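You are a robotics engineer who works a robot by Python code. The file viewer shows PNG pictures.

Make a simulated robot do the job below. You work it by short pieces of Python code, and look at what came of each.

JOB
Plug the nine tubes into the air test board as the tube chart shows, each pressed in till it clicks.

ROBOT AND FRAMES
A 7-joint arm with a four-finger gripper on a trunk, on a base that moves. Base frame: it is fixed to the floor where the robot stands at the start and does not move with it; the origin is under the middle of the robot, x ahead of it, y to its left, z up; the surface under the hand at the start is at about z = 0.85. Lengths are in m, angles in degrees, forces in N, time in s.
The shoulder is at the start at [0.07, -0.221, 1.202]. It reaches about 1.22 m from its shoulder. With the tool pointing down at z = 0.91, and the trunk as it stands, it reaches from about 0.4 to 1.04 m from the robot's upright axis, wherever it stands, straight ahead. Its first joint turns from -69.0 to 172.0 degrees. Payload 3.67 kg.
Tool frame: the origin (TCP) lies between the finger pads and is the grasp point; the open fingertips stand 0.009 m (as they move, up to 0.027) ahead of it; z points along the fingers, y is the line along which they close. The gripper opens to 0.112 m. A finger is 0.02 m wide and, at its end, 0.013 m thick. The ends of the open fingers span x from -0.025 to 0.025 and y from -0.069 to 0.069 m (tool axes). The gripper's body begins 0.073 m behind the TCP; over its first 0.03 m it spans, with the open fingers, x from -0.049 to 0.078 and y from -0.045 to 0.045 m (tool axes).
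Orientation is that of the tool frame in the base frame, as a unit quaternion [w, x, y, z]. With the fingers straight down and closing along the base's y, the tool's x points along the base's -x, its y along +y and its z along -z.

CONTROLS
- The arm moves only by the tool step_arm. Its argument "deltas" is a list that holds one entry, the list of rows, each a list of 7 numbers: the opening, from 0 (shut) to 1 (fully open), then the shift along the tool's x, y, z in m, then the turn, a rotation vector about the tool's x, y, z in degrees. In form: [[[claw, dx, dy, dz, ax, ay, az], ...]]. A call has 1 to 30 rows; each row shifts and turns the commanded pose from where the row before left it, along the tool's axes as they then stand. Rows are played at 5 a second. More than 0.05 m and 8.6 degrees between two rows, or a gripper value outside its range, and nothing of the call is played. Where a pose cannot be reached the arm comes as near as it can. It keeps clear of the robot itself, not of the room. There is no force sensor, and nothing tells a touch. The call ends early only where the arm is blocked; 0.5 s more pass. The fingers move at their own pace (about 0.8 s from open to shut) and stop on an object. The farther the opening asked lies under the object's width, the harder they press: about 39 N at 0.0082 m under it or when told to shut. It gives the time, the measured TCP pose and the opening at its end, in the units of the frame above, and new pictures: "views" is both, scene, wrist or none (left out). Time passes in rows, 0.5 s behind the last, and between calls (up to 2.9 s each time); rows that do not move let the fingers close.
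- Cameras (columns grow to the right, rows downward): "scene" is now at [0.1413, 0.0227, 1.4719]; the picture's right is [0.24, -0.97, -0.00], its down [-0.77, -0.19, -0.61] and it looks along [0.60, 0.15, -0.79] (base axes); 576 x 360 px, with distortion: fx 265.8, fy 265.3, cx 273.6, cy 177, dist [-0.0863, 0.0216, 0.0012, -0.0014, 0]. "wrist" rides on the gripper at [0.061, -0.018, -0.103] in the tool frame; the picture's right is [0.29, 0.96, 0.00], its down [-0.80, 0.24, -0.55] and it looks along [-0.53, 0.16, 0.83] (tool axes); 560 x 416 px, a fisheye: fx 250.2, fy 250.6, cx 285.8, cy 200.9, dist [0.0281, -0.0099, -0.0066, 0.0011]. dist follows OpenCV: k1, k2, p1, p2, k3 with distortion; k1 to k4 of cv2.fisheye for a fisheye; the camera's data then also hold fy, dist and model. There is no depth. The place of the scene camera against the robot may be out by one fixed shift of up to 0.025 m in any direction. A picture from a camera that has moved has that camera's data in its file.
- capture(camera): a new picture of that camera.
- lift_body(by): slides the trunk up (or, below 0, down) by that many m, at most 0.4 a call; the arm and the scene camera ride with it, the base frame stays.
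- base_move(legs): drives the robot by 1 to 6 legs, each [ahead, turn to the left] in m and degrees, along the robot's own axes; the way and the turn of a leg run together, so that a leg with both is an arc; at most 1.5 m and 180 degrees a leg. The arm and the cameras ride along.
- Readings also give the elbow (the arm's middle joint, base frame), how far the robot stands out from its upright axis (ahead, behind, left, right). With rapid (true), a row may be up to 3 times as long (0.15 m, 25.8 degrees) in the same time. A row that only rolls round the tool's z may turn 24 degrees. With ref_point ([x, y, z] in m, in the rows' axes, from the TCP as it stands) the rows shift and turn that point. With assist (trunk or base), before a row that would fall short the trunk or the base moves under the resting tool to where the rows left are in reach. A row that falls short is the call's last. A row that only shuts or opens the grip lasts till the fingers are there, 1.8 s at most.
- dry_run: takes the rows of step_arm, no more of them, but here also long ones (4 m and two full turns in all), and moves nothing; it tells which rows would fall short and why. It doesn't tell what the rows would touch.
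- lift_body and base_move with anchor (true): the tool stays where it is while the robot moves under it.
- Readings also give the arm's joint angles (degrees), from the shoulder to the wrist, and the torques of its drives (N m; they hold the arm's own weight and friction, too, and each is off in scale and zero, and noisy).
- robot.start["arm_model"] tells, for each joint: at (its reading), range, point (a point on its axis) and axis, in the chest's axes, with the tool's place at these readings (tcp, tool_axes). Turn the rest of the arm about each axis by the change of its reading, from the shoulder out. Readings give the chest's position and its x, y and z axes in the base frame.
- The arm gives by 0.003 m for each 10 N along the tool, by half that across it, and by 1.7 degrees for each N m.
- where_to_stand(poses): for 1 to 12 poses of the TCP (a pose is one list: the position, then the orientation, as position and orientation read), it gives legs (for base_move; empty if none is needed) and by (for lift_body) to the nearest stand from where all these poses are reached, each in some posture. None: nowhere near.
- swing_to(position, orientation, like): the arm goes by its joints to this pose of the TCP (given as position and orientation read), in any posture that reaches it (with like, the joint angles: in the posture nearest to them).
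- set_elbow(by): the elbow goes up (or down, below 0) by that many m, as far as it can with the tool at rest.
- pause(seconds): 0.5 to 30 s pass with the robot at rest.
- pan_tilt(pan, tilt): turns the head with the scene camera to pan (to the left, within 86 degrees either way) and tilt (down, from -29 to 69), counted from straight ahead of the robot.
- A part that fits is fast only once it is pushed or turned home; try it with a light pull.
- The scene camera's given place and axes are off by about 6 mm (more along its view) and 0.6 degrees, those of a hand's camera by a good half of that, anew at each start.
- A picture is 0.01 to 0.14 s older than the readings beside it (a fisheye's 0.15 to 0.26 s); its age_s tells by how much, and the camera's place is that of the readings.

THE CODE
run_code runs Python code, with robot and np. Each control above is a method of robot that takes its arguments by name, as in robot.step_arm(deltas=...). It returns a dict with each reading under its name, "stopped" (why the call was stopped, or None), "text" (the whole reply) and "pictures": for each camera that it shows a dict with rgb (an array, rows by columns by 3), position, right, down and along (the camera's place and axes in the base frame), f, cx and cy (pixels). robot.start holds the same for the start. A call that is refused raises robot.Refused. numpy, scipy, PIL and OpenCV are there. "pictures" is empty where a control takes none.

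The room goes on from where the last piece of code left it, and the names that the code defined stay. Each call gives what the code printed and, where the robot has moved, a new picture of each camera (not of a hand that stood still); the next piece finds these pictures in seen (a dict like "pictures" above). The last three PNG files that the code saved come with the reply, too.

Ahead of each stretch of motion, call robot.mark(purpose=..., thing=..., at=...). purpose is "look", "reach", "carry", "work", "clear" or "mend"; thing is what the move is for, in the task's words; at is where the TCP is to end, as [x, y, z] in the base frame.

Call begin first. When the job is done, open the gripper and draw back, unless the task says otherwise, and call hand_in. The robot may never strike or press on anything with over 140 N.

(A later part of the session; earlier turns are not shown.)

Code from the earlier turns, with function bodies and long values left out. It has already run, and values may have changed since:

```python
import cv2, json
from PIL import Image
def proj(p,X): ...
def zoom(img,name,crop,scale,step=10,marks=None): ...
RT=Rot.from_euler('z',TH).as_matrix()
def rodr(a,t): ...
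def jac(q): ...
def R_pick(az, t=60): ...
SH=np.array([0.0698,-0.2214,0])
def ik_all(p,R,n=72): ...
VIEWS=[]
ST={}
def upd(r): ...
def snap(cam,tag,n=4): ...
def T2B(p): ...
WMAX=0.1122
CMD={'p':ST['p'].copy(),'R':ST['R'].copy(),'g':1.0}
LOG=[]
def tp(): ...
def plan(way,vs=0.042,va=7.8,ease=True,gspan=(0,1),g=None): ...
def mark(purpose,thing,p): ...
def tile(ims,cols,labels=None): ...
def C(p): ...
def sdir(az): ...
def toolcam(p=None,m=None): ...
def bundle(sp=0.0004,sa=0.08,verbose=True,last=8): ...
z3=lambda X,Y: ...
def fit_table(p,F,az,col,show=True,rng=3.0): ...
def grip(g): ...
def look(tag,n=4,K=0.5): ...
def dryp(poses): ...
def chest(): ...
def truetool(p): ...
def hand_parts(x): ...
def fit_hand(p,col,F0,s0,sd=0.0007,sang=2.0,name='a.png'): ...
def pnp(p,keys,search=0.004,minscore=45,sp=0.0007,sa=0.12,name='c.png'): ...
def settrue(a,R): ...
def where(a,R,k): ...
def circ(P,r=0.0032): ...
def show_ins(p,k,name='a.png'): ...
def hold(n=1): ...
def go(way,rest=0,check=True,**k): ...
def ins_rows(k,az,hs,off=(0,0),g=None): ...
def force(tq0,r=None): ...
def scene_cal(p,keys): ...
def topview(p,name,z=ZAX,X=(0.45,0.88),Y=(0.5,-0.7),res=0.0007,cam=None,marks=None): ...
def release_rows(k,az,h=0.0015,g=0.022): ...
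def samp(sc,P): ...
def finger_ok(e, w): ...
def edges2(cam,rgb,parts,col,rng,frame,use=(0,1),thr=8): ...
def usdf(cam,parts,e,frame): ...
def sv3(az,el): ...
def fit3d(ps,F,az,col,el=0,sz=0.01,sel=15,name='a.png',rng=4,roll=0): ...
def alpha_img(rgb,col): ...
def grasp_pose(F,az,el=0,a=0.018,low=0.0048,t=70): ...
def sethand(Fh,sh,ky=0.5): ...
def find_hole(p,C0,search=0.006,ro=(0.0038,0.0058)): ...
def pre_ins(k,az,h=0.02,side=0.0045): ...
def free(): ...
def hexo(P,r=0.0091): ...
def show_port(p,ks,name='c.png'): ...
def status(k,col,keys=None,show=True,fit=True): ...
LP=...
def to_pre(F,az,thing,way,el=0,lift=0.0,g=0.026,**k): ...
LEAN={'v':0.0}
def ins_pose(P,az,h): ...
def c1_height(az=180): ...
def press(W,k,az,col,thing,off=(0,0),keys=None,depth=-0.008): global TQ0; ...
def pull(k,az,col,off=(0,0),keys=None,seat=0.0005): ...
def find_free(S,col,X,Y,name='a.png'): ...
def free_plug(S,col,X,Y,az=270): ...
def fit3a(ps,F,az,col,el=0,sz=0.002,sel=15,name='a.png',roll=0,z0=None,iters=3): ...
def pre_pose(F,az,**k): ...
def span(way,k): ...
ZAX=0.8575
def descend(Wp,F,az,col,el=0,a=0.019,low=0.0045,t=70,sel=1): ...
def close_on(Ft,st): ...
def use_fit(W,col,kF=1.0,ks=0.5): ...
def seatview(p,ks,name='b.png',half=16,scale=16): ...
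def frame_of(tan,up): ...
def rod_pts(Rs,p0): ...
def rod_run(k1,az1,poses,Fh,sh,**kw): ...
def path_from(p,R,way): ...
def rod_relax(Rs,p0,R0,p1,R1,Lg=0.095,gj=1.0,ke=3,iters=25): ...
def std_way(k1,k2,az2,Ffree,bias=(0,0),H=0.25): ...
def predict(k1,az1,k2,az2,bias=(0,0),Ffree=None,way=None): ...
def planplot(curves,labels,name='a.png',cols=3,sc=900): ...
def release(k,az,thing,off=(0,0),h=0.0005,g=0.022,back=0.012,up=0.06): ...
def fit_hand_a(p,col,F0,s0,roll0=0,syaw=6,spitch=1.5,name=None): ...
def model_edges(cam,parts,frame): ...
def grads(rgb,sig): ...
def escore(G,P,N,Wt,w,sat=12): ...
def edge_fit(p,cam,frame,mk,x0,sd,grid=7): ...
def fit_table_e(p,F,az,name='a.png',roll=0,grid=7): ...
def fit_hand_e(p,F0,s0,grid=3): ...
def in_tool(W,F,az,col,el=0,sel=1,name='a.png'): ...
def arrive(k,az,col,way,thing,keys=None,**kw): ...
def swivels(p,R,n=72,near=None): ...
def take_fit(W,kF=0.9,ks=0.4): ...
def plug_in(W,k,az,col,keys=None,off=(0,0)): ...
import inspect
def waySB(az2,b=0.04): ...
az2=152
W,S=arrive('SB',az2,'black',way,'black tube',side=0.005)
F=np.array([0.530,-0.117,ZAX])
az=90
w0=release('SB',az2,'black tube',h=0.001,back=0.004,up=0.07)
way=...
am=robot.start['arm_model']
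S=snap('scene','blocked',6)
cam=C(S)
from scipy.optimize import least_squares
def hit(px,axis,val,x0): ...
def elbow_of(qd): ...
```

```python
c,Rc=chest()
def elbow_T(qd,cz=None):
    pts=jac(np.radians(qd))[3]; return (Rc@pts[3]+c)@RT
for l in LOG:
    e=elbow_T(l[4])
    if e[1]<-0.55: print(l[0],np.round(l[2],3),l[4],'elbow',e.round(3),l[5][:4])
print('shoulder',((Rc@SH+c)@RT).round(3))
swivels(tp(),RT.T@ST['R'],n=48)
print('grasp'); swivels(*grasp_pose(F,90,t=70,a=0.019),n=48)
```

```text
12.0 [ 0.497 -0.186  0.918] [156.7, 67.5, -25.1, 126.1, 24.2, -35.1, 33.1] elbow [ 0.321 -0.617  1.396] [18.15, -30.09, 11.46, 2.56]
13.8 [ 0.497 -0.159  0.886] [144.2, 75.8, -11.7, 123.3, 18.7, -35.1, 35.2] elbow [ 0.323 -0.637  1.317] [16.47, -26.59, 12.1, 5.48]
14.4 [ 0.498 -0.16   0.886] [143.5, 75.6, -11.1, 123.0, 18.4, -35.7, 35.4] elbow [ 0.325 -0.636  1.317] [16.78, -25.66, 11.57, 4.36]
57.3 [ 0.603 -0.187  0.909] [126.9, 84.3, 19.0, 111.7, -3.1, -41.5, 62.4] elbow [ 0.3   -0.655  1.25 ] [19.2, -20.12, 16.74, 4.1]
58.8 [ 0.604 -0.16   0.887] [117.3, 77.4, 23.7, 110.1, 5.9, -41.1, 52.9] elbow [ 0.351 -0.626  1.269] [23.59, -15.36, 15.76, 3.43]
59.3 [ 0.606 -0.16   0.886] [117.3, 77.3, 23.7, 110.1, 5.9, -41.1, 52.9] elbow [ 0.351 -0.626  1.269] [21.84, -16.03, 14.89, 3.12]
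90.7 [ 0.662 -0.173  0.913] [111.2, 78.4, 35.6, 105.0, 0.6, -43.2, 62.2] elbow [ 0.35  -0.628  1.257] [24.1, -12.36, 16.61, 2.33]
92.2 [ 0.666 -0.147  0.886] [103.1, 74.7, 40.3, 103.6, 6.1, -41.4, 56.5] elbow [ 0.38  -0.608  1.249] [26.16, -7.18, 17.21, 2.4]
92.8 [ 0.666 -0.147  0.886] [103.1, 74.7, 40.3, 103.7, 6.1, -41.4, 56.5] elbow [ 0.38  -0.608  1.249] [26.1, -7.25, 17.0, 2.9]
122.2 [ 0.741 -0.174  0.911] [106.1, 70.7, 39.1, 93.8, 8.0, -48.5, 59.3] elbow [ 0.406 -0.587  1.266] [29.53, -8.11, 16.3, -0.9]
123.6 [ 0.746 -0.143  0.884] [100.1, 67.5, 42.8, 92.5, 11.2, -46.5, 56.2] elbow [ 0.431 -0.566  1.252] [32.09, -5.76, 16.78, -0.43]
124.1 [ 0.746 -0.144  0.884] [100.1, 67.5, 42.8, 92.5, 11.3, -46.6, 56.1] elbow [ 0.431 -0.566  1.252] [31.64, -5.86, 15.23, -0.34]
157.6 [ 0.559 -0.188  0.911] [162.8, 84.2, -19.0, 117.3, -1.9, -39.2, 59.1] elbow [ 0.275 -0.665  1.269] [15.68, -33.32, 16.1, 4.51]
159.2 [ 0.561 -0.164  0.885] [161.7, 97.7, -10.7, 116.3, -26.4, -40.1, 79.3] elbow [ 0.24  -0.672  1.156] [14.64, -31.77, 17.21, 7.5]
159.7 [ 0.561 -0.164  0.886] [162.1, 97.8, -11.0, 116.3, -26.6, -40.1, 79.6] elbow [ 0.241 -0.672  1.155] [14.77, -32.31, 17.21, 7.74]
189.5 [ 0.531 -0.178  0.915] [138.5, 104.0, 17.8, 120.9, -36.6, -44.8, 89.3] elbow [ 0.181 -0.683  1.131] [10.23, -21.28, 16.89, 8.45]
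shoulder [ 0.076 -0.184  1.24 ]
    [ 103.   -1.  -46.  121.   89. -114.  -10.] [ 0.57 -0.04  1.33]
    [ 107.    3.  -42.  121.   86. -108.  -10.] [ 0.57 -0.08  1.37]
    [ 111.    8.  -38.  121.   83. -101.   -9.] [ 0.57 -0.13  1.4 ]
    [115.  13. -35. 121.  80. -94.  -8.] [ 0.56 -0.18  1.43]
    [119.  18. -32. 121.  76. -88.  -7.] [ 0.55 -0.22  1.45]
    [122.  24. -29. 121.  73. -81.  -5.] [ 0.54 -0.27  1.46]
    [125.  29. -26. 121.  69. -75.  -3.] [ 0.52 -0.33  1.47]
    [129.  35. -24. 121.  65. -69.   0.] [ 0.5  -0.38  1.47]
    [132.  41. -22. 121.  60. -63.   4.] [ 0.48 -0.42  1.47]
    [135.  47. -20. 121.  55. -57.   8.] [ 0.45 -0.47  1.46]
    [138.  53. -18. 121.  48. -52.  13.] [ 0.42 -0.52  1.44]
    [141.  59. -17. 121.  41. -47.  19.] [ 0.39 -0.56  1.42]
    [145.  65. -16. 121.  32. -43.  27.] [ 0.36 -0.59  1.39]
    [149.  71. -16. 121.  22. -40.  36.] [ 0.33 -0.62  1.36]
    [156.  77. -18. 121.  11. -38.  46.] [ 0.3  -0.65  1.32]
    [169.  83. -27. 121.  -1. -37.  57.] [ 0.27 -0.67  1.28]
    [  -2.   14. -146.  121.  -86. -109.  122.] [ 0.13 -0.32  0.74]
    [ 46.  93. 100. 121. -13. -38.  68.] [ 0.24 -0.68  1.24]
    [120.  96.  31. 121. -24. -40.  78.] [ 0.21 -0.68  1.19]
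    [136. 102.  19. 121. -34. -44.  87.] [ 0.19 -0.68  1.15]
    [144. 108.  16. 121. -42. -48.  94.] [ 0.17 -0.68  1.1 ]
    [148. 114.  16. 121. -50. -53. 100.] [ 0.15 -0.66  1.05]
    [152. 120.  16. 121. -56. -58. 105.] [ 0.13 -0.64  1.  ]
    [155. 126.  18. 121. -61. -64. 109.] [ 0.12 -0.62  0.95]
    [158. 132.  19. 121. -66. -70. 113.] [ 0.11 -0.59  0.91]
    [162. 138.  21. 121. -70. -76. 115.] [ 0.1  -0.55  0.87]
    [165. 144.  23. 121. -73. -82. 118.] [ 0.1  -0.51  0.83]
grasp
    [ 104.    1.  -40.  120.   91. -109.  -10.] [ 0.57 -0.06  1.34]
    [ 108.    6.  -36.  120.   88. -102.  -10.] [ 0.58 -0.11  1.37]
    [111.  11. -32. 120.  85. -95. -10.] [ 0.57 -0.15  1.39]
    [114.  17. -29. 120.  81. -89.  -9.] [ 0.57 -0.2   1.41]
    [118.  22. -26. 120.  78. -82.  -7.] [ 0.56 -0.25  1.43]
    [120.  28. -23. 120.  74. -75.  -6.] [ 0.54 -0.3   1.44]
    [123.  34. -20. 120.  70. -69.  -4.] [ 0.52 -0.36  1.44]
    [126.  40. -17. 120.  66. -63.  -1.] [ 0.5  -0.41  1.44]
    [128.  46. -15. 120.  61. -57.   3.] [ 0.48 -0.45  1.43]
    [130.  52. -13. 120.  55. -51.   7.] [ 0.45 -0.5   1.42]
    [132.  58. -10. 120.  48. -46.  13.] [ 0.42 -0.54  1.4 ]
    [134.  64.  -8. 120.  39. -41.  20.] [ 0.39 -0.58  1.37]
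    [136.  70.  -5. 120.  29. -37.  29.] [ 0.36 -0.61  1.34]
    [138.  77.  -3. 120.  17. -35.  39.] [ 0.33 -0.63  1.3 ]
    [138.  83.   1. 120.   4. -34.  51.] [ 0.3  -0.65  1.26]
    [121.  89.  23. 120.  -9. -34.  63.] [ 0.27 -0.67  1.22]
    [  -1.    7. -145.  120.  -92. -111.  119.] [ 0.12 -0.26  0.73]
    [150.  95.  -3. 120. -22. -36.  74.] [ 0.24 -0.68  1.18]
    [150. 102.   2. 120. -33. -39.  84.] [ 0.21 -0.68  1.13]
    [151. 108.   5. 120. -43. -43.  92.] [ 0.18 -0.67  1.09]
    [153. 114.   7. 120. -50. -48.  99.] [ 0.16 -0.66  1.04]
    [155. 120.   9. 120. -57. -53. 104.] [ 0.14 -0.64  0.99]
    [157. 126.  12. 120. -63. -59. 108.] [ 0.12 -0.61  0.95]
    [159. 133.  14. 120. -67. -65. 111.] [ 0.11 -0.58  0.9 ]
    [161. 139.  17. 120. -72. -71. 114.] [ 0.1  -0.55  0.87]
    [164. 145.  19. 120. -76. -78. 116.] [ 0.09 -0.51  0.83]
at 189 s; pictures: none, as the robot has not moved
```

```python
def link_frames(q):
    A=robot.start['arm_model']; q0=np.radians(A['at']); R=np.eye(3); t=np.zeros(3); out=[]; pts=[]; axs=[]
    for i in range(7):
        p=R@np.array(A['point'][i])+t; a=R@np.array(A['axis'][i]); a/=np.linalg.norm(a); Ri=rodr(a,q[i]-q0[i])
        R=Ri@R; t=Ri@(t-p)+p; out.append(R.copy()); pts.append(p); axs.append(a)
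    return out,np.array(pts),np.array(axs)
def greg(qd):
    Rs,pts,axs=link_frames(np.radians(qd)); Y=np.zeros((7,21))
    for j in range(7):
        for l in range(j,7):
            for k in range(3): Y[j,3*l+k]=np.cross(axs[j],Rs[l][:,k])[2]
    return Y
good=[l for l in LOG[:-1] if np.linalg.norm(l[1]-l[2])<0.003 and np.abs(l[3]).max()<0.35]
print(len(good),len(LOG))
res={}
for j in range(4):
    A=np.array([np.r_[greg(l[4])[j],1] for l in good]); b=np.array([l[5][j] for l in good]); w=np.ones(len(b))
    for it in range(6):
        x=np.linalg.solve((A*w[:,None]).T@A+1e-3*np.eye(22),(A*w[:,None]).T@b); r=b-A@x; w=1/(1+(r/1.5)**2)
    pred=np.r_[greg(LOG[-1][4])[j],1]@x; res[j]=x
    print(j+1,'rms',np.sqrt(np.average(r**2,weights=w)).round(2),'pred',pred.round(1),'meas',LOG[-1][5][j])
A=np.concatenate([np.c_[greg(l[4])[:4],np.eye(4)] for l in good]); b=np.concatenate([l[5][:4] for l in good]); w=np.ones(len(b))
sc=np.ones(4)
for it in range(20):
    As=A.copy(); As[:,:21]*=np.tile(sc,len(good))[:,None]
    x=np.linalg.solve((As*w[:,None]).T@As+1e-4*np.eye(25),(As*w[:,None]).T@b); r=b-As@x; w=1/(1+(r/1.5)**2)
    g=(A[:,:21]@x[:21]).reshape(-1,4); B=b.reshape(-1,4)-x[21:]; W_=w.reshape(-1,4); sc=(W_*g*B).sum(0)/(W_*g*g).sum(0); sc/=sc.mean()
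print('scale',sc.round(3),'rms',np.sqrt((w*r*r).reshape(-1,4).sum(0)/w.reshape(-1,4).sum(0)).round(2))
GX,GS=x,sc
def gres(qd,tq): return np.array(tq[:4])-GS*(greg(qd)[:4]@GX[:21])-GX[21:]
for l in LOG:
    if elbow_T(l[4])[1]<-0.62: print(l[0],elbow_T(l[4]).round(3),gres(l[4],l[5]).round(1))
Rs,pts,axs=link_frames(np.radians(ST['r']['joint angles'])); fy=Rc.T@RT@np.array([0,1.,0])
print('drive torque per N of wall push at elbow',[-round(np.cross(axs[j],pts[3]-pts[j])@fy,3) for j in range(3)])
```

```text
43 87
1 rms 0.44 pred 11.7 meas 10.23
2 rms 0.51 pred -24.7 meas -21.28
3 rms 0.42 pred 17.1 meas 16.89
4 rms 0.34 pred 8.2 meas 8.45
scale [0.992 0.93  1.026 1.052] rms [0.5  0.55 0.47 0.38]
13.8 [ 0.323 -0.637  1.317] [-0.7 -0.3 -0.3  0.2]
14.4 [ 0.325 -0.636  1.317] [-0.6  0.4 -0.9 -0.8]
57.3 [ 0.3   -0.655  1.25 ] [0.4 0.8 0.1 0.1]
58.8 [ 0.351 -0.626  1.269] [ 1.1 -0.   0.1  0.1]
59.3 [ 0.351 -0.626  1.269] [-0.7 -0.7 -0.8 -0.1]
90.7 [ 0.35  -0.628  1.257] [ 0.2 -0.  -0.6 -0.1]
157.6 [ 0.275 -0.665  1.269] [-0.3 -0.3  0.4 -0. ]
159.2 [ 0.24  -0.672  1.156] [ 0.1  0.2  0.4 -0.1]
159.7 [ 0.241 -0.672  1.155] [ 0.2 -0.3  0.3  0.1]
189.5 [ 0.181 -0.683  1.131] [-0.   3.6  0.2 -0. ]
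drive torque per N of wall push at elbow [np.float64(-0.033), np.float64(-0.008), np.float64(0.004)]
at 189 s; pictures: none, as the robot has not moved
```

```python
idx=[i for i,v in enumerate(VIEWS) if v['cam']=='wrist' and (RT.T@np.array(v['along']))[1]<-0.2]
print([(i,VIEWS[i]['tag']) for i in idx])
def planeview(p,Yw,X=(-0.7,0.9),Zr=(0.3,1.7),res=0.003):
    xs=np.arange(X[1],X[0],-res); zs=np.arange(Zr[1],Zr[0],-res); XX,ZZ=np.meshgrid(xs,zs)
    P=np.stack([XX,np.full_like(XX,Yw),ZZ],-1).reshape(-1,3)@RT.T
    cam=C(p); uv=proj(cam,P).reshape(XX.shape+(2,)).astype(np.float32)
    fr=((P-cam['position'])@np.array(cam['along'])).reshape(XX.shape)>0.02
    im=cv2.remap(p['rgb'],uv[...,0],uv[...,1],cv2.INTER_CUBIC); im[~fr]=0
    for x in np.arange(-0.6,0.9,0.2): cv2.putText(im,'%.1f'%x,(int((X[1]-x)/res)-10,12),0,0.4,(255,0,0),1); cv2.line(im,(int((X[1]-x)/res),14),(int((X[1]-x)/res),22),(255,0,0),1)
    for z in np.arange(0.4,1.7,0.2): cv2.putText(im,'%.1f'%z,(2,int((Zr[1]-z)/res)+4),0,0.4,(255,0,0),1)
    e=elbow_T(ST['r']['joint angles']); cv2.circle(im,(int((X[1]-e[0])/res),int((Zr[1]-e[2])/res)),int(0.07/res),(255,255,0),1)
    return im
sel=[i for i in idx if VIEWS[i]['tag'].startswith('pre')][-4:]
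Image.fromarray(tile([planeview(VIEWS[i],-0.74) for i in sel],2)).save('a.png')
```

```text
[(26, 'pre red R'), (28, 'at red R'), (30, 'lift red R'), (45, 'pre blue tube'), (47, 'at plug'), (60, 'pre blue tube'), (62, 'at plug'), (75, 'pre blue tube'), (77, 'at plug'), (78, 'bad grip'), (79, 'reopened'), (80, 'at plug'), (81, 'lifted'), (96, 'pre black tube'), (98, 'at plug'), (99, 'pre SB'), (101, 'in SB'), (102, 'in SB')]
at 189 s; pictures: a.png
```

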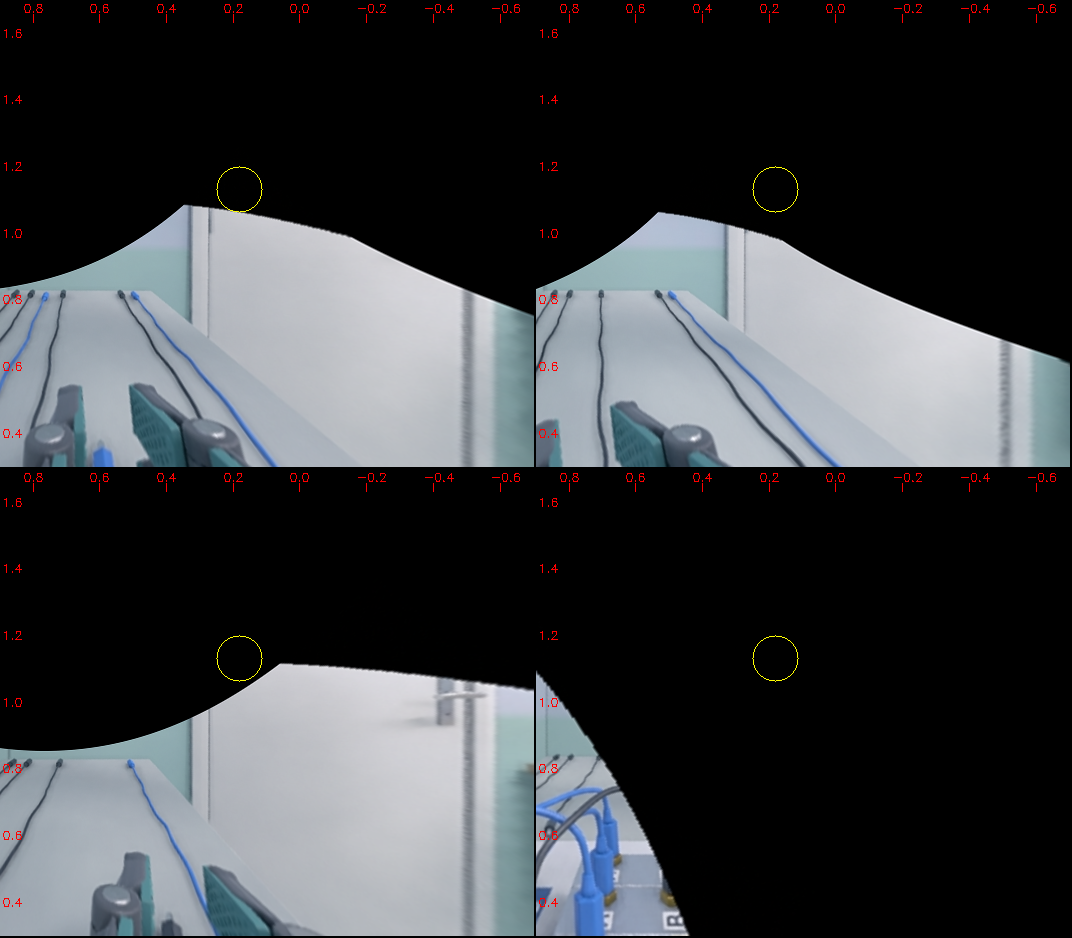

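```python
def circle_info(p,R,n=720):
    Q,E=ik_all(Rc.T@(T2B(p)-c),Rc.T@RT@R,n); Et=(E@Rc.T+c)@RT; ok=(Q[:,5]<0)
    pole=np.abs(np.degrees(Q[:,1])-90).min()
    i=np.argmin(Et[:,1]); m=(Et[:,2]>1.15)&(Et[:,1]<-0.55); j=np.argmin(np.abs(Et[m][:,0]-0.28))
    k=np.where(ok&(np.degrees(Q[:,1])<90)&(np.abs(np.degrees(Q[:,1])-80)<0.4)&(Et[:,2]>1.24))[0]
    return 'pole miss %.1f'%pole,'outermost',Et[i].round(3),'at frame',Et[m][j].round(3),'q1 at q2=80',np.degrees(Q[k,0]).round(0)[:2]
Rn=R_pick(90,70)
for p in [tp(),(0.53,-0.16,0.915),(0.53,-0.15,0.915),(0.53,-0.14,0.915),(0.53,-0.13,0.915),grasp_pose(F,90,t=70,a=0.019)[0]]:
    print(np.round(p,3),*circle_info(np.array(p),Rn))
print('prev',*circle_info(np.array([0.561,-0.164,0.885]),Rn)); print('prev',*circle_info(np.array([0.559,-0.188,0.911]),Rn))
```

```text
[ 0.531 -0.178  0.915] pole miss 3.3 outermost [ 0.199 -0.686  1.17 ] at frame [ 0.28  -0.661  1.296] q1 at q2=80 [161. 162.]
[ 0.53  -0.16   0.915] pole miss 2.0 outermost [ 0.21  -0.683  1.165] at frame [ 0.28  -0.662  1.278] q1 at q2=80 [154. 155.]
[ 0.53  -0.15   0.915] pole miss 1.2 outermost [ 0.215 -0.68   1.161] at frame [ 0.279 -0.663  1.266] q1 at q2=80 [150. 150.]
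[ 0.53  -0.14   0.915] pole miss 0.4 outermost [ 0.223 -0.678  1.16 ] at frame [ 0.281 -0.663  1.256] q1 at q2=80 [146. 146.]
[ 0.53  -0.13   0.915] pole miss 0.5 outermost [ 0.228 -0.676  1.155] at frame [ 0.281 -0.664  1.243] q1 at q2=80 [142. 142.]
[ 0.53  -0.153  0.885] pole miss 0.4 outermost [ 0.22  -0.677  1.151] at frame [ 0.28  -0.664  1.24 ] q1 at q2=80 [138. 138.]
prev pole miss 1.7 outermost [ 0.235 -0.672  1.149] at frame [ 0.279 -0.664  1.221] q1 at q2=80 [133. 132.]
prev pole miss 1.6 outermost [ 0.216 -0.681  1.168] at frame [ 0.28  -0.662  1.276] q1 at q2=80 [153. 154.]
at 189 s; pictures: none, as the robot has not moved
```

```python
W=look('after block',K=1.0)
F,az,el=fit3a([W],F,90,'blue',sz=0.00004,sel=1)
hp=np.array([F[0]-0.002,-0.136,0.913]); hR=R_pick(az,70)
mark('mend','elbow off the door',hp)
go([(hp,hR)],vs=0.02,g=0.026/WMAX)
print('elbow',elbow_T(ST['r']['joint angles']).round(3),gres(ST['r']['joint angles'],ST['r']['joint torques']).round(1))
print(*circle_info(tp(),RT.T@ST['R']))
```

```text
mean tcp [ 0.5309 -0.1779  0.9149] err [2.9 3.1 3. ] [-0.66  0.06  1.05]
  plug blue [ 0.5313 -0.119   0.8575] az,el,roll [89.   0.1 -3.6] rms 0.053
t 190.4 rows 4 tcp [ 0.5286 -0.1715  0.9148] err mm [ -0.8 -35.5   1.8] deg [-0.64  0.02  1.93] w 0.0245 q [139.8, 102.9, 15.6, 121.5, -35.9, -42.9, 88.9] chest z 1.2403 stopped in row 3: the arm was blocked; the commanded pose is now the measured one ['stopped in row 3: the arm was blocked; the commanded pose is now the measured one']
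!!! STOP time_s: 190.4
position: [0.5472, 0.0968, 0.9148]
orientation: [-0.49, 0.418, 0.708, 0.289]
gripper_width: 0.0245
joint angles: [139.8, 102.9, 15.6, 121.5, -35.9, -42.9, 88.9]
joint torques: [10.59, -25.56, 16.98, 7.23, 1.04, -0.37, 0.15]
elbow: [0.4856, -0.5138, 1.1344]
joints allow a turn about the tool's z of: [90.0, -290.0]
trunk travel left (down, up): [-0.688, 0.152]
robot x, y, heading: [-0.0521, -0.0202, 45.3]
stands out: [0.541, 0.28, 0.3, 0.82]
chest position: [-0.0532, -0.0232, 1.2403]
chest axes: [[0.7013, 0.7128, -0.0002], [-0.7128, 0.7013, 0.0007], [0.0007, -0.0004, 1.0]]
head pan, tilt: [-15.0, 52.1]
stopped in row 3: the arm was blocked; the commanded pose is now the measured one
Traceback (most recent call last):
  File "code99", line 5, in <module>
    go([(hp,hR)],vs=0.02,g=0.026/WMAX)
    ~~^^^^^^^^^^^^^^^^^^^^^^^^^^^^^^^^
  File "code30", line 9, in go
    return play(pl)
  File "code12", line 38, in play
    print('!!! STOP',r['text']); raise RuntimeError('stopped')
                                 ^^^^^^^^^^^^^^^^^^^^^^^^^^^^^
RuntimeError: stopped
at 190 s; pictures: scene, wrist, a.png
```

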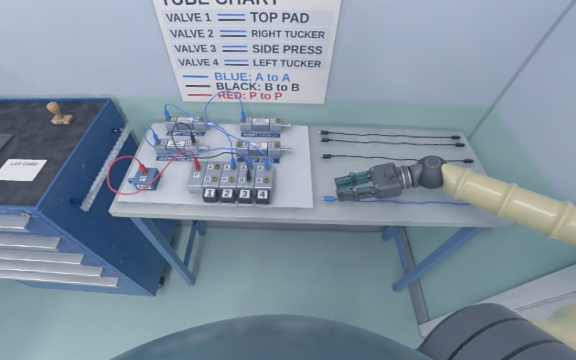

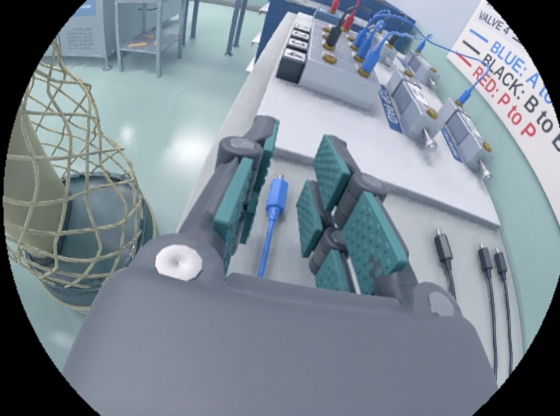

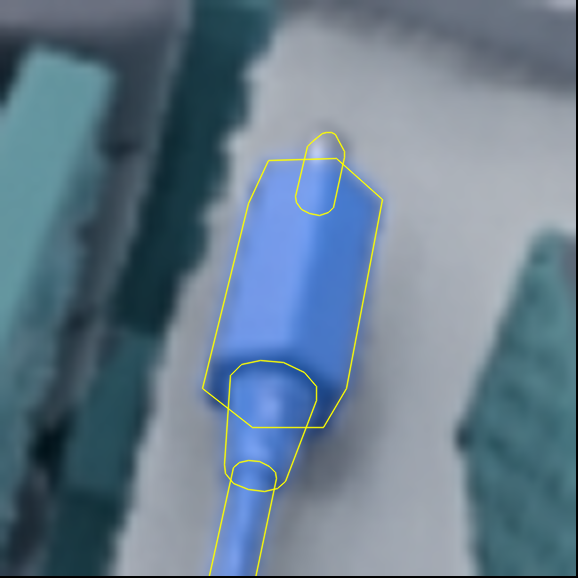

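```python
print('elbow',elbow_T(ST['r']['joint angles']).round(3),gres(ST['r']['joint angles'],ST['r']['joint torques']).round(1))
CMD['p'],CMD['R']=ST['p'].copy(),ST['R'].copy()
mark('look','elbow and door',tp())
r=upd(robot.pan_tilt(pan=-72,tilt=35)); print(r['text'])
Se=snap('scene','elbow',6); Image.fromarray(cv2.resize(Se['rgb'],None,fx=2.6,fy=2.6,interpolation=cv2.INTER_CUBIC)).save('sc.png')
print('elbow',elbow_T(r['joint angles']).round(3),gres(r['joint angles'],r['joint torques']).round(1))
```

```text
elbow [ 0.189 -0.682  1.136] [-0.2 -0.3  0.4 -1.2]
time_s: 192.0
position: [0.5476, 0.0965, 0.9145]
orientation: [-0.49, 0.418, 0.708, 0.289]
gripper_width: 0.0245
joint angles: [139.8, 102.9, 15.6, 121.4, -35.8, -43.0, 88.8]
joint torques: [11.73, -25.11, 15.96, 8.4, 0.98, -0.11, 0.1]
elbow: [0.4856, -0.5138, 1.1344]
trunk travel left (down, up): [-0.688, 0.152]
robot x, y, heading: [-0.0521, -0.0202, 45.3]
stands out: [0.541, 0.28, 0.3, 0.82]
chest position: [-0.0533, -0.0233, 1.2403]
chest axes: [[0.7012, 0.7129, -0.0001], [-0.7129, 0.7012, 0.0007], [0.0006, -0.0004, 1.0]]
head pan, tilt: [-71.9, 34.9]
elbow [ 0.189 -0.682  1.136] [ 1.   0.1 -0.6 -0. ]
at 192 s; pictures: scene, wrist, sc.png
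```

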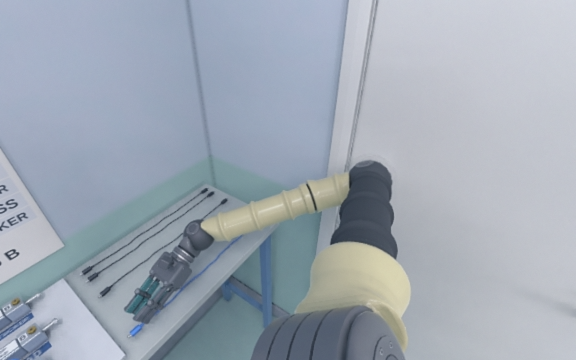

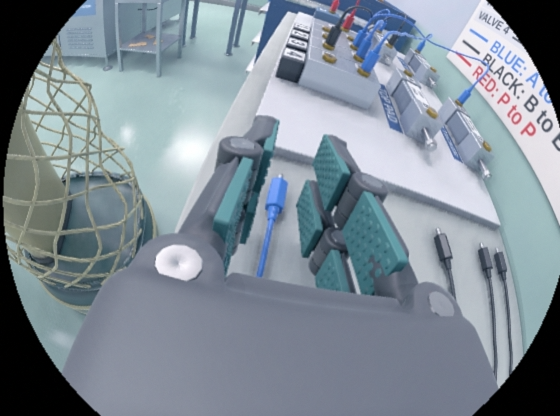

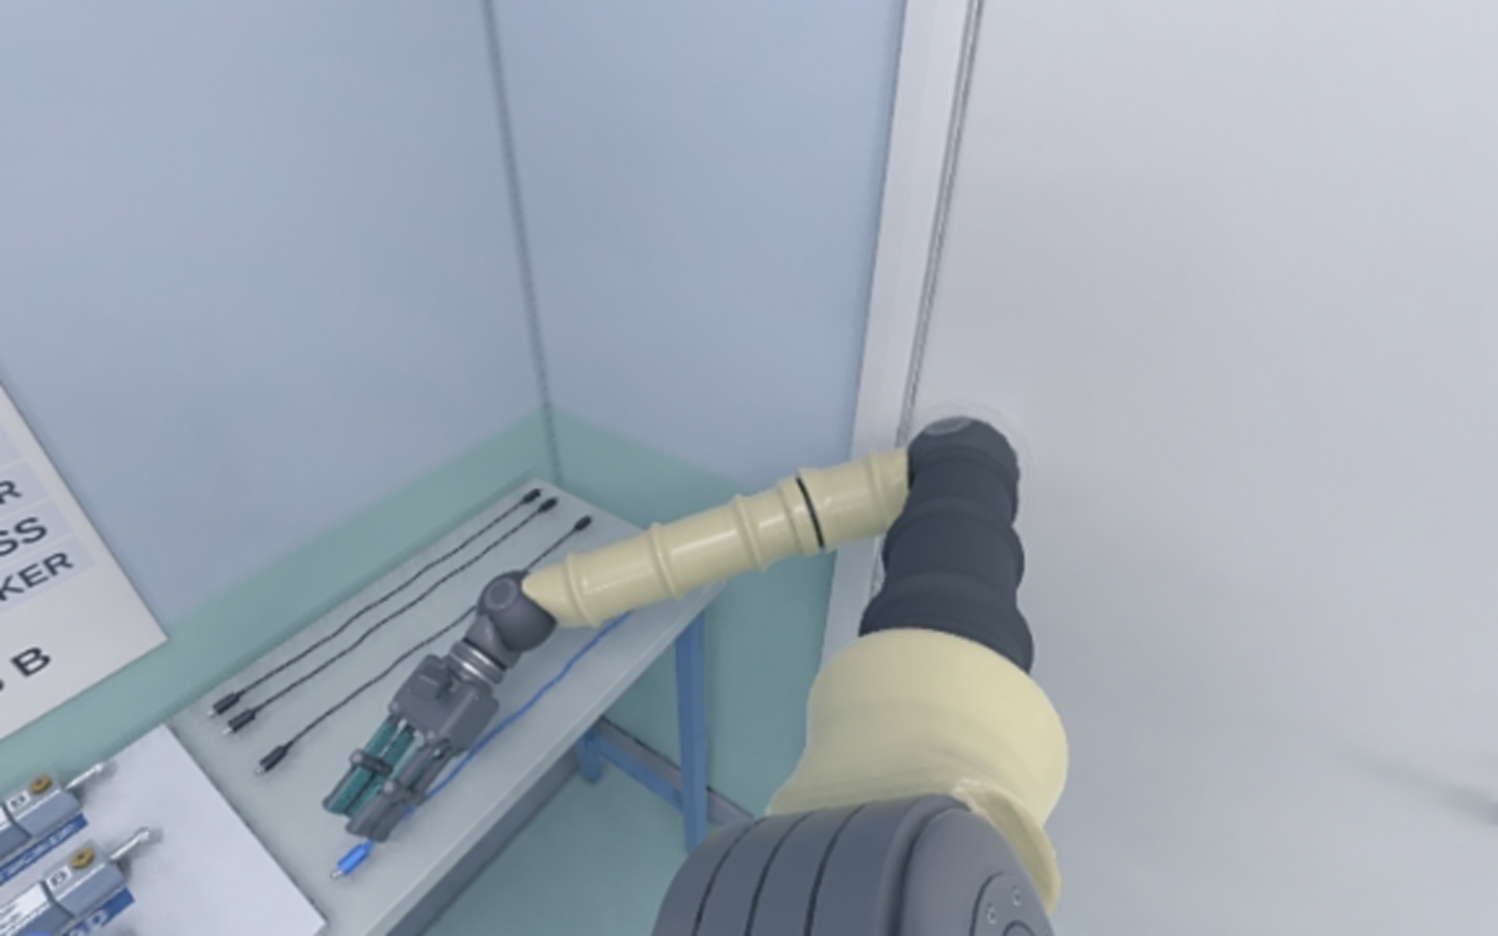

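```python
mark('mend','elbow off the door',tp())
r=upd(robot.set_elbow(by=-0.07)); print(r['text'])
c,Rc=chest()
print('elbow',elbow_T(r['joint angles']).round(3),gres(r['joint angles'],r['joint torques']).round(1))
Se=snap('scene','elbow',6); Image.fromarray(cv2.resize(Se['rgb'][100:280,220:480],None,fx=4,fy=4,interpolation=cv2.INTER_CUBIC)).save('sc.png')
print(robot.dry_run(deltas=[[[0.23,0,0,0.01,0,0,0]]]).keys())
```

```text
time_s: 193.1
position: [0.5477, 0.0966, 0.9148]
orientation: [-0.49, 0.419, 0.708, 0.29]
gripper_width: 0.0245
joint angles: [147.7, 111.7, 13.9, 121.3, -47.5, -49.4, 98.8]
joint torques: [9.27, -26.83, 16.26, 10.26, 1.21, 0.11, 0.0]
elbow: [0.4545, -0.5162, 1.0661]
trunk travel left (down, up): [-0.688, 0.152]
robot x, y, heading: [-0.0521, -0.0202, 45.3]
stands out: [0.541, 0.28, 0.3, 0.801]
chest position: [-0.0533, -0.0226, 1.2413]
chest axes: [[0.7012, 0.713, 0.0], [-0.713, 0.7012, 0.0007], [0.0005, -0.0005, 1.0]]
head pan, tilt: [-71.9, 34.9]
elbow [ 0.156 -0.67   1.066] [-0.1  0.2 -0.2  0.3]
dict_keys(['stopped', 'text', 'every row is in reach', 'pictures'])
at 193 s; pictures: scene, wrist, sc.png
```

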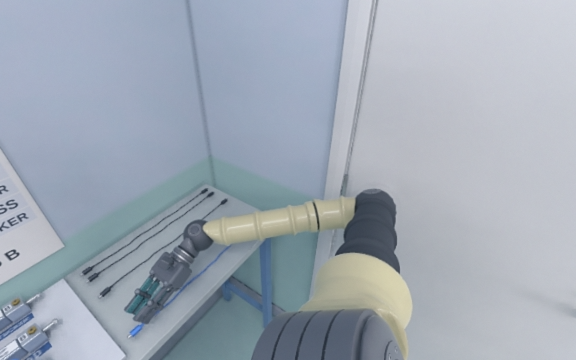

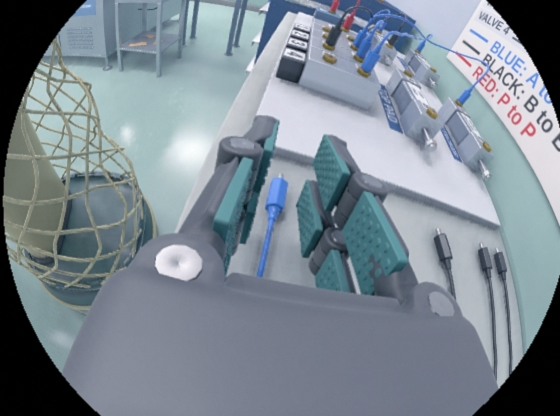

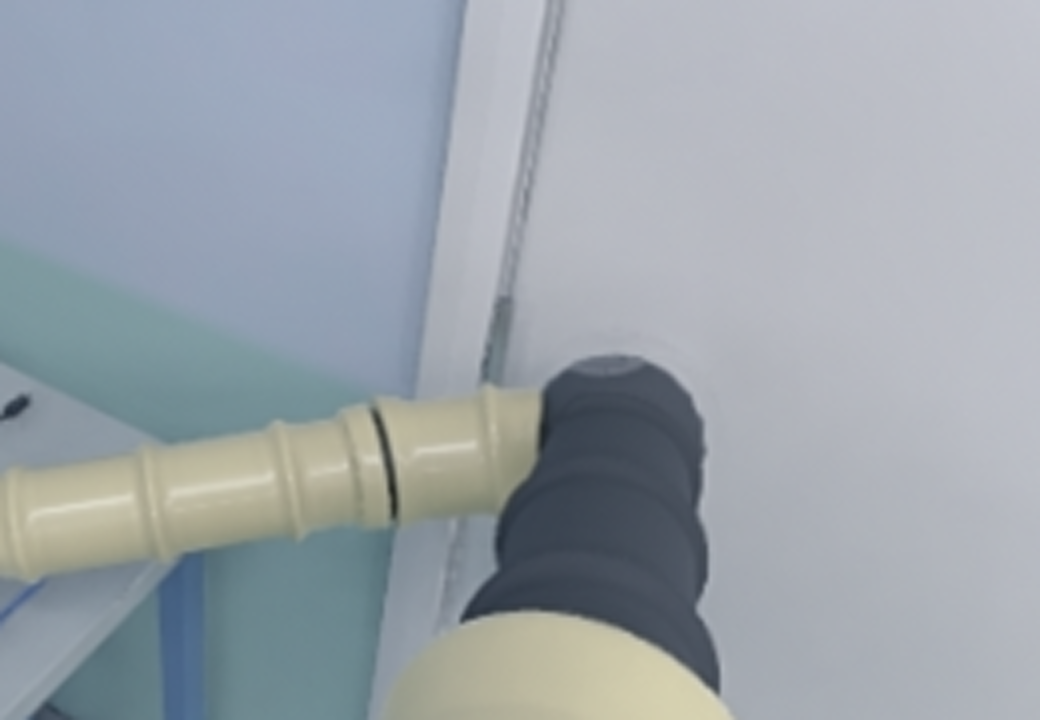

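```python
W=look('pre b1',K=1.0)
F,az,el=fit3a([W],F,az,'blue',sz=0.00004,sel=1,name='b.png')
gp,gR=grasp_pose(F,az,a=0.019,low=0.0046,t=70)
print('grasp',gp.round(4),*circle_info(gp,gR))
mark('reach','blue tube',gp)
Wg,Ft,st=descend(W,F,az,'blue',a=0.019,low=0.0046,t=70)
c,Rc=chest(); print('elbow',elbow_T(ST['r']['joint angles']).round(3),gres(ST['r']['joint angles'],ST['r']['joint torques']).round(1))
```

```text
mean tcp [ 0.5294 -0.1705  0.9145] err [ 0.8  1.  -0.3] [ 0.02 -0.   -0.1 ]
  plug blue [ 0.5319 -0.1187  0.8575] az,el,roll [88.8  0.2 -4.6] rms 0.059
grasp [ 0.5311 -0.1545  0.8856] pole miss 0.2 outermost [ 0.217 -0.679  1.152] at frame [ 0.28  -0.665  1.244] q1 at q2=80 [139. 139.]
t 194.1 rows 5 tcp [ 0.5302 -0.1563  0.8855] err mm [-0.9 -1.7 -0.1] deg [ 0.16  0.21 -0.07] w 0.0214 q [151.4, 112.9, 7.3, 120.7, -49.0, -45.7, 98.1] chest z 1.2394  
  mean tcp [ 0.5306 -0.1548  0.8858] err [-0.5 -0.3  0.1] [ 0.21  0.23 -0.07]
  plug blue [ 0.5314 -0.1195  0.8575] az,el,roll [88.4  0.3 -3.9] rms 0.069
  F in tool [-0.0146 -0.0001  0.0426] s [0.343 0.006 0.939] C0 z 0.853
elbow [ 0.159 -0.662  1.048] [-0.8 -0.6  0.7  0.5]
at 194 s; pictures: scene, wrist, b.png, a.png
```

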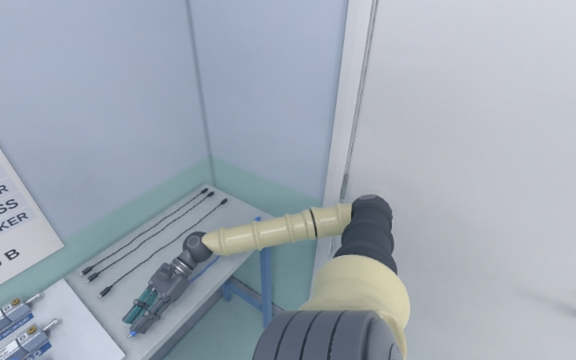

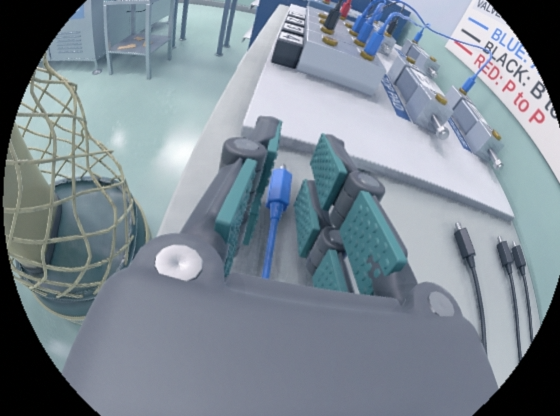

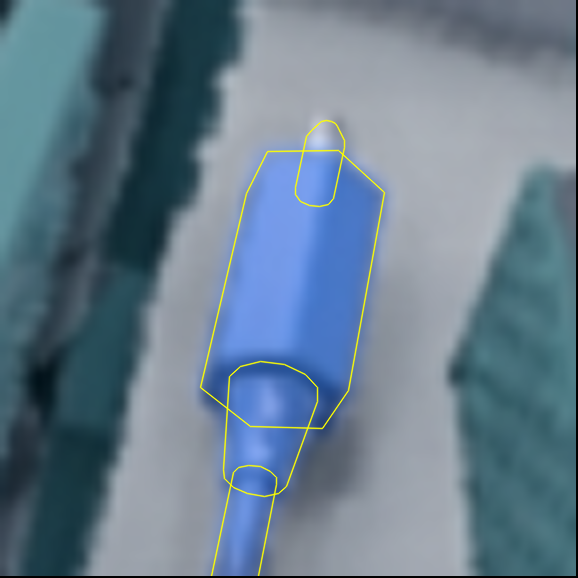

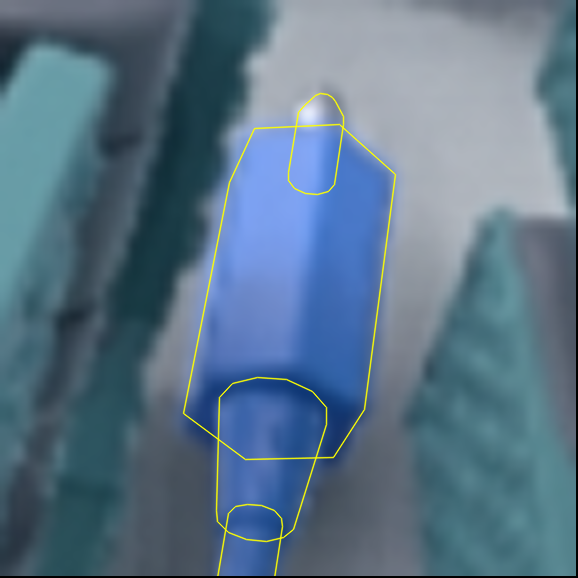

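```python
close_on(Ft,st); p0=CMD['p']@RT
LEAN['v']=0; LEAN['v']=float(np.clip((0.8-c1_height()[2])/0.73,1,3)); print('lean',LEAN,c1_height())
c,Rc=chest()
def outer(way):
    out=[]
    for g,p,R in plan(way):
        Q,E=ik_all(Rc.T@(p-c),Rc.T@R,180); Et=(E@Rc.T+c)@RT
        d=(E-SH)/np.linalg.norm(E-SH,axis=1)[:,None]
        out.append((round(Et[:,1].min(),3),round(np.abs(np.degrees(Q[:,1])-90).min(),1)))
    return out
tail=[(np.array([0.53,0.07,1.05]),R_pick(160,-4)),(np.array([0.562,0.19,1.035]),R_pick(179,-17))]
cands={'std':[(p0+np.array([0,0,0.05]),R_pick(90,55)),(np.array([0.55,-0.10,0.99]),R_pick(110,28))],
       'steep':[(p0+np.array([0,0,0.05]),R_pick(90,53)),(np.array([0.53,-0.14,1.0]),R_pick(95,25)),(np.array([0.53,-0.06,1.04]),R_pick(120,8))],
       'near':[(p0+np.array([0,0,0.05]),R_pick(90,53)),(np.array([0.51,-0.12,1.0]),R_pick(100,25)),(np.array([0.51,-0.04,1.04]),R_pick(125,8))]}
for n,w in cands.items():
    way=w+tail+[pre_ins('1A',180,side=0.003)]
    print(n,dryp(plan(way))); print(outer(way)[:14])
```

```text
t 194.7 rows 1 tcp [ 0.5299 -0.1561  0.8852] err mm [-1.3 -1.6 -0.4] deg [ 0.16  0.21 -0.07] w 0.0155 q [151.3, 113.0, 7.3, 120.7, -49.0, -45.7, 98.0] chest z 1.2393  
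lean {'v': 1.0} [-42.47796758   0.1          1.8495213 ]
std every row is in reach
[(np.float64(-0.681), np.float64(1.1)), (np.float64(-0.683), np.float64(2.7)), (np.float64(-0.68), np.float64(2.3)), (np.float64(-0.671), np.float64(0.2)), (np.float64(-0.657), np.float64(3.9)), (np.float64(-0.638), np.float64(8.2)), (np.float64(-0.618), np.float64(12.4)), (np.float64(-0.6), np.float64(15.7)), (np.float64(-0.58), np.float64(19.3)), (np.float64(-0.556), np.float64(23.1)), (np.float64(-0.528), np.float64(27.3)), (np.float64(-0.497), np.float64(31.8)), (np.float64(-0.461), np.float64(36.5)), (np.float64(-0.422), np.float64(41.5))]
steep every row is in reach
[(np.float64(-0.68), np.float64(1.0)), (np.float64(-0.682), np.float64(2.3)), (np.float64(-0.681), np.float64(2.7)), (np.float64(-0.678), np.float64(2.0)), (np.float64(-0.671), np.float64(0.2)), (np.float64(-0.661), np.float64(2.7)), (np.float64(-0.648), np.float64(5.9)), (np.float64(-0.63), np.float64(9.8)), (np.float64(-0.606), np.float64(14.7)), (np.float64(-0.576), np.float64(19.9)), (np.float64(-0.548), np.float64(24.4)), (np.float64(-0.525), np.float64(27.9)), (np.float64(-0.5), np.float64(31.3)), (np.float64(-0.474), np.float64(34.9))]
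near every row is in reach
[(np.float64(-0.68), np.float64(1.0)), (np.float64(-0.682), np.float64(2.4)), (np.float64(-0.681), np.float64(2.6)), (np.float64(-0.677), np.float64(1.7)), (np.float64(-0.669), np.float64(0.6)), (np.float64(-0.656), np.float64(3.9)), (np.float64(-0.639), np.float64(7.9)), (np.float64(-0.618), np.float64(12.3)), (np.float64(-0.591), np.float64(17.4)), (np.float64(-0.559), np.float64(22.6)), (np.float64(-0.53), np.float64(27.1)), (np.float64(-0.504), np.float64(30.8)), (np.float64(-0.477), np.float64(34.4)), (np.float64(-0.449), np.float64(38.1))]
at 195 s; pictures: scene, wrist
```

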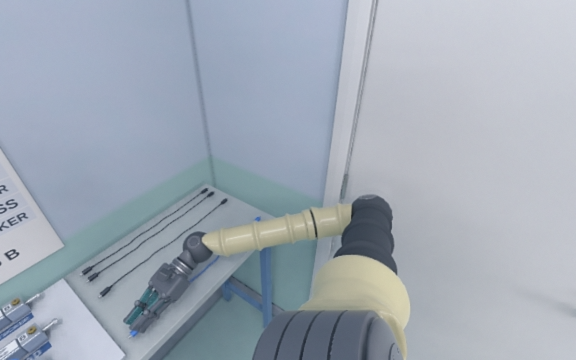

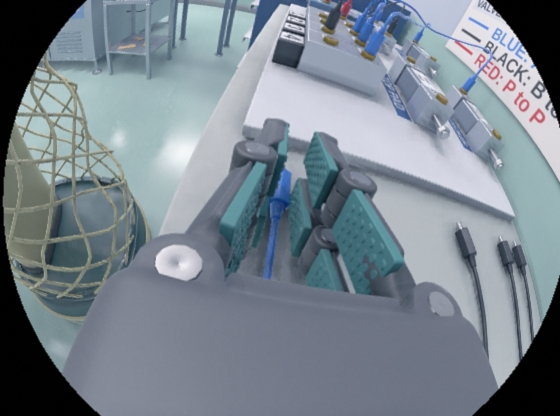

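```python
def outer(way,**k):
    out=[]
    for g,p,R in plan(way,**k):
        Q,E=ik_all(Rc.T@(p-c),Rc.T@R,360); Et=(E@Rc.T+c)@RT
        out.append((Et[:,1].min(),np.abs(np.degrees(Q[:,1])-90).min()))
    return np.array(out)
cands={}
for dy1,dy2,dx in [(0.012,0.015,0.0),(0.02,0.02,0.0),(0.015,0.02,0.01),(0.025,0.03,0.005),(0.03,0.045,0.01)]:
    w=[(p0+np.array([dx*0.5,dy1*0.6,0.022]),R_pick(89.5,65)),(p0+np.array([dx,dy1,0.055]),R_pick(91,52)),(p0+np.array([dx,dy2,0.11]),R_pick(98,28)),(np.array([0.53,-0.05,1.04]),R_pick(122,8))]
    way=w+tail+[pre_ins('1A',180,side=0.003)]; o=outer(way); cands[(dy1,dy2,dx)]=w
    print(dy1,dy2,dx,dryp(plan(way))[:150],len(o)); print('   ',(o[:10,0]*1e3).round(0),o[:10,1].round(1))
```

```text
0.012 0.015 0.0 every row is in reach 21
    [-679. -680. -678. -673. -666. -656. -643. -620. -589. -554.] [ 0.7  1.6  1.5  0.4  1.3  3.8  7.  11.8 17.6 23.4]
0.02 0.02 0.0 every row is in reach 21
    [-678. -678. -675. -671. -664. -654. -641. -619. -589. -554.] [ 0.5  0.9  0.8  0.4  2.   4.4  7.4 12.  17.7 23.4]
0.015 0.02 0.01 every row is in reach 21
    [-678. -677. -674. -669. -662. -652. -638. -617. -588. -554.] [ 0.5  0.7  0.5  0.7  2.5  5.   8.1 12.5 17.9 23.5]
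0.025 0.03 0.005 every row is in reach 21
    [-677. -676. -673. -667. -660. -649. -635. -614. -586. -554.] [ 0.1  0.3  0.3  1.3  3.2  5.8  8.8 13.1 18.1 23.4]
0.03 0.045 0.01 would fall short: row 4 (row 4: joint 1 at its end (1 is at the shoulder); short by 0.014 m and 6.0 degrees; another posture of the arm reaches the la 21
    [-676. -674. -670. -663. -654. -641. -625. -606. -582. -554.] [ 0.5  0.4  1.   2.5  4.6  7.6 10.8 14.5 18.8 23.4]
at 195 s; pictures: scene, wrist
```

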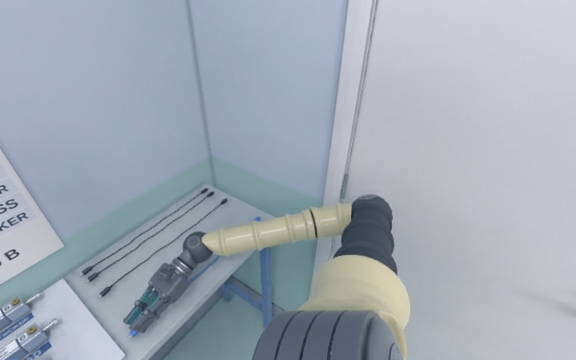

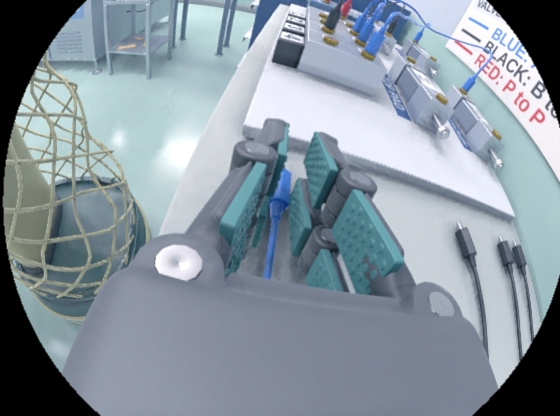

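```python
mark('look','air test board',tp())
r=upd(robot.pan_tilt(pan=-15,tilt=52))
way=cands[(0.02,0.02,0.0)]+tail
W,S=arrive('1A',180,'blue',way,'blue tube',side=0.005)
print('elbow',elbow_T(ST['r']['joint angles']).round(3))
```

```text
t 201.1 rows 23 tcp [0.5746 0.1947 0.9648] err mm [-0.1 -1.5  1.1] deg [-0.16  0.36  0.01] w 0.0155 q [126.6, 11.9, 40.2, 118.3, -92.7, -47.0, 115.3] chest z 1.239  
  mean tcp [0.5755 0.195  0.9645] err [ 0.8 -1.3  0.8] [-0.08  0.39  0.07]
  pnp ['1B', '2B', '4B'] d [-0.8  0.8  0. ] [-0.06  0.01  0.13] max 0.05
  pin off 1A: [-0.4 -5.4] mm, face height 20.6 mm, lean [-1.4 -0.1] deg
  in hand F [-0.0143 -0.001   0.0428] pitch,yaw,roll [21.  -2.4 -0.1] tip [-0.0111 -0.0014  0.0512] n 44 rms 0.28
elbow [ 0.509 -0.136  1.523]
at 201 s; pictures: scene, wrist, a.png, c.png, sc.png
```

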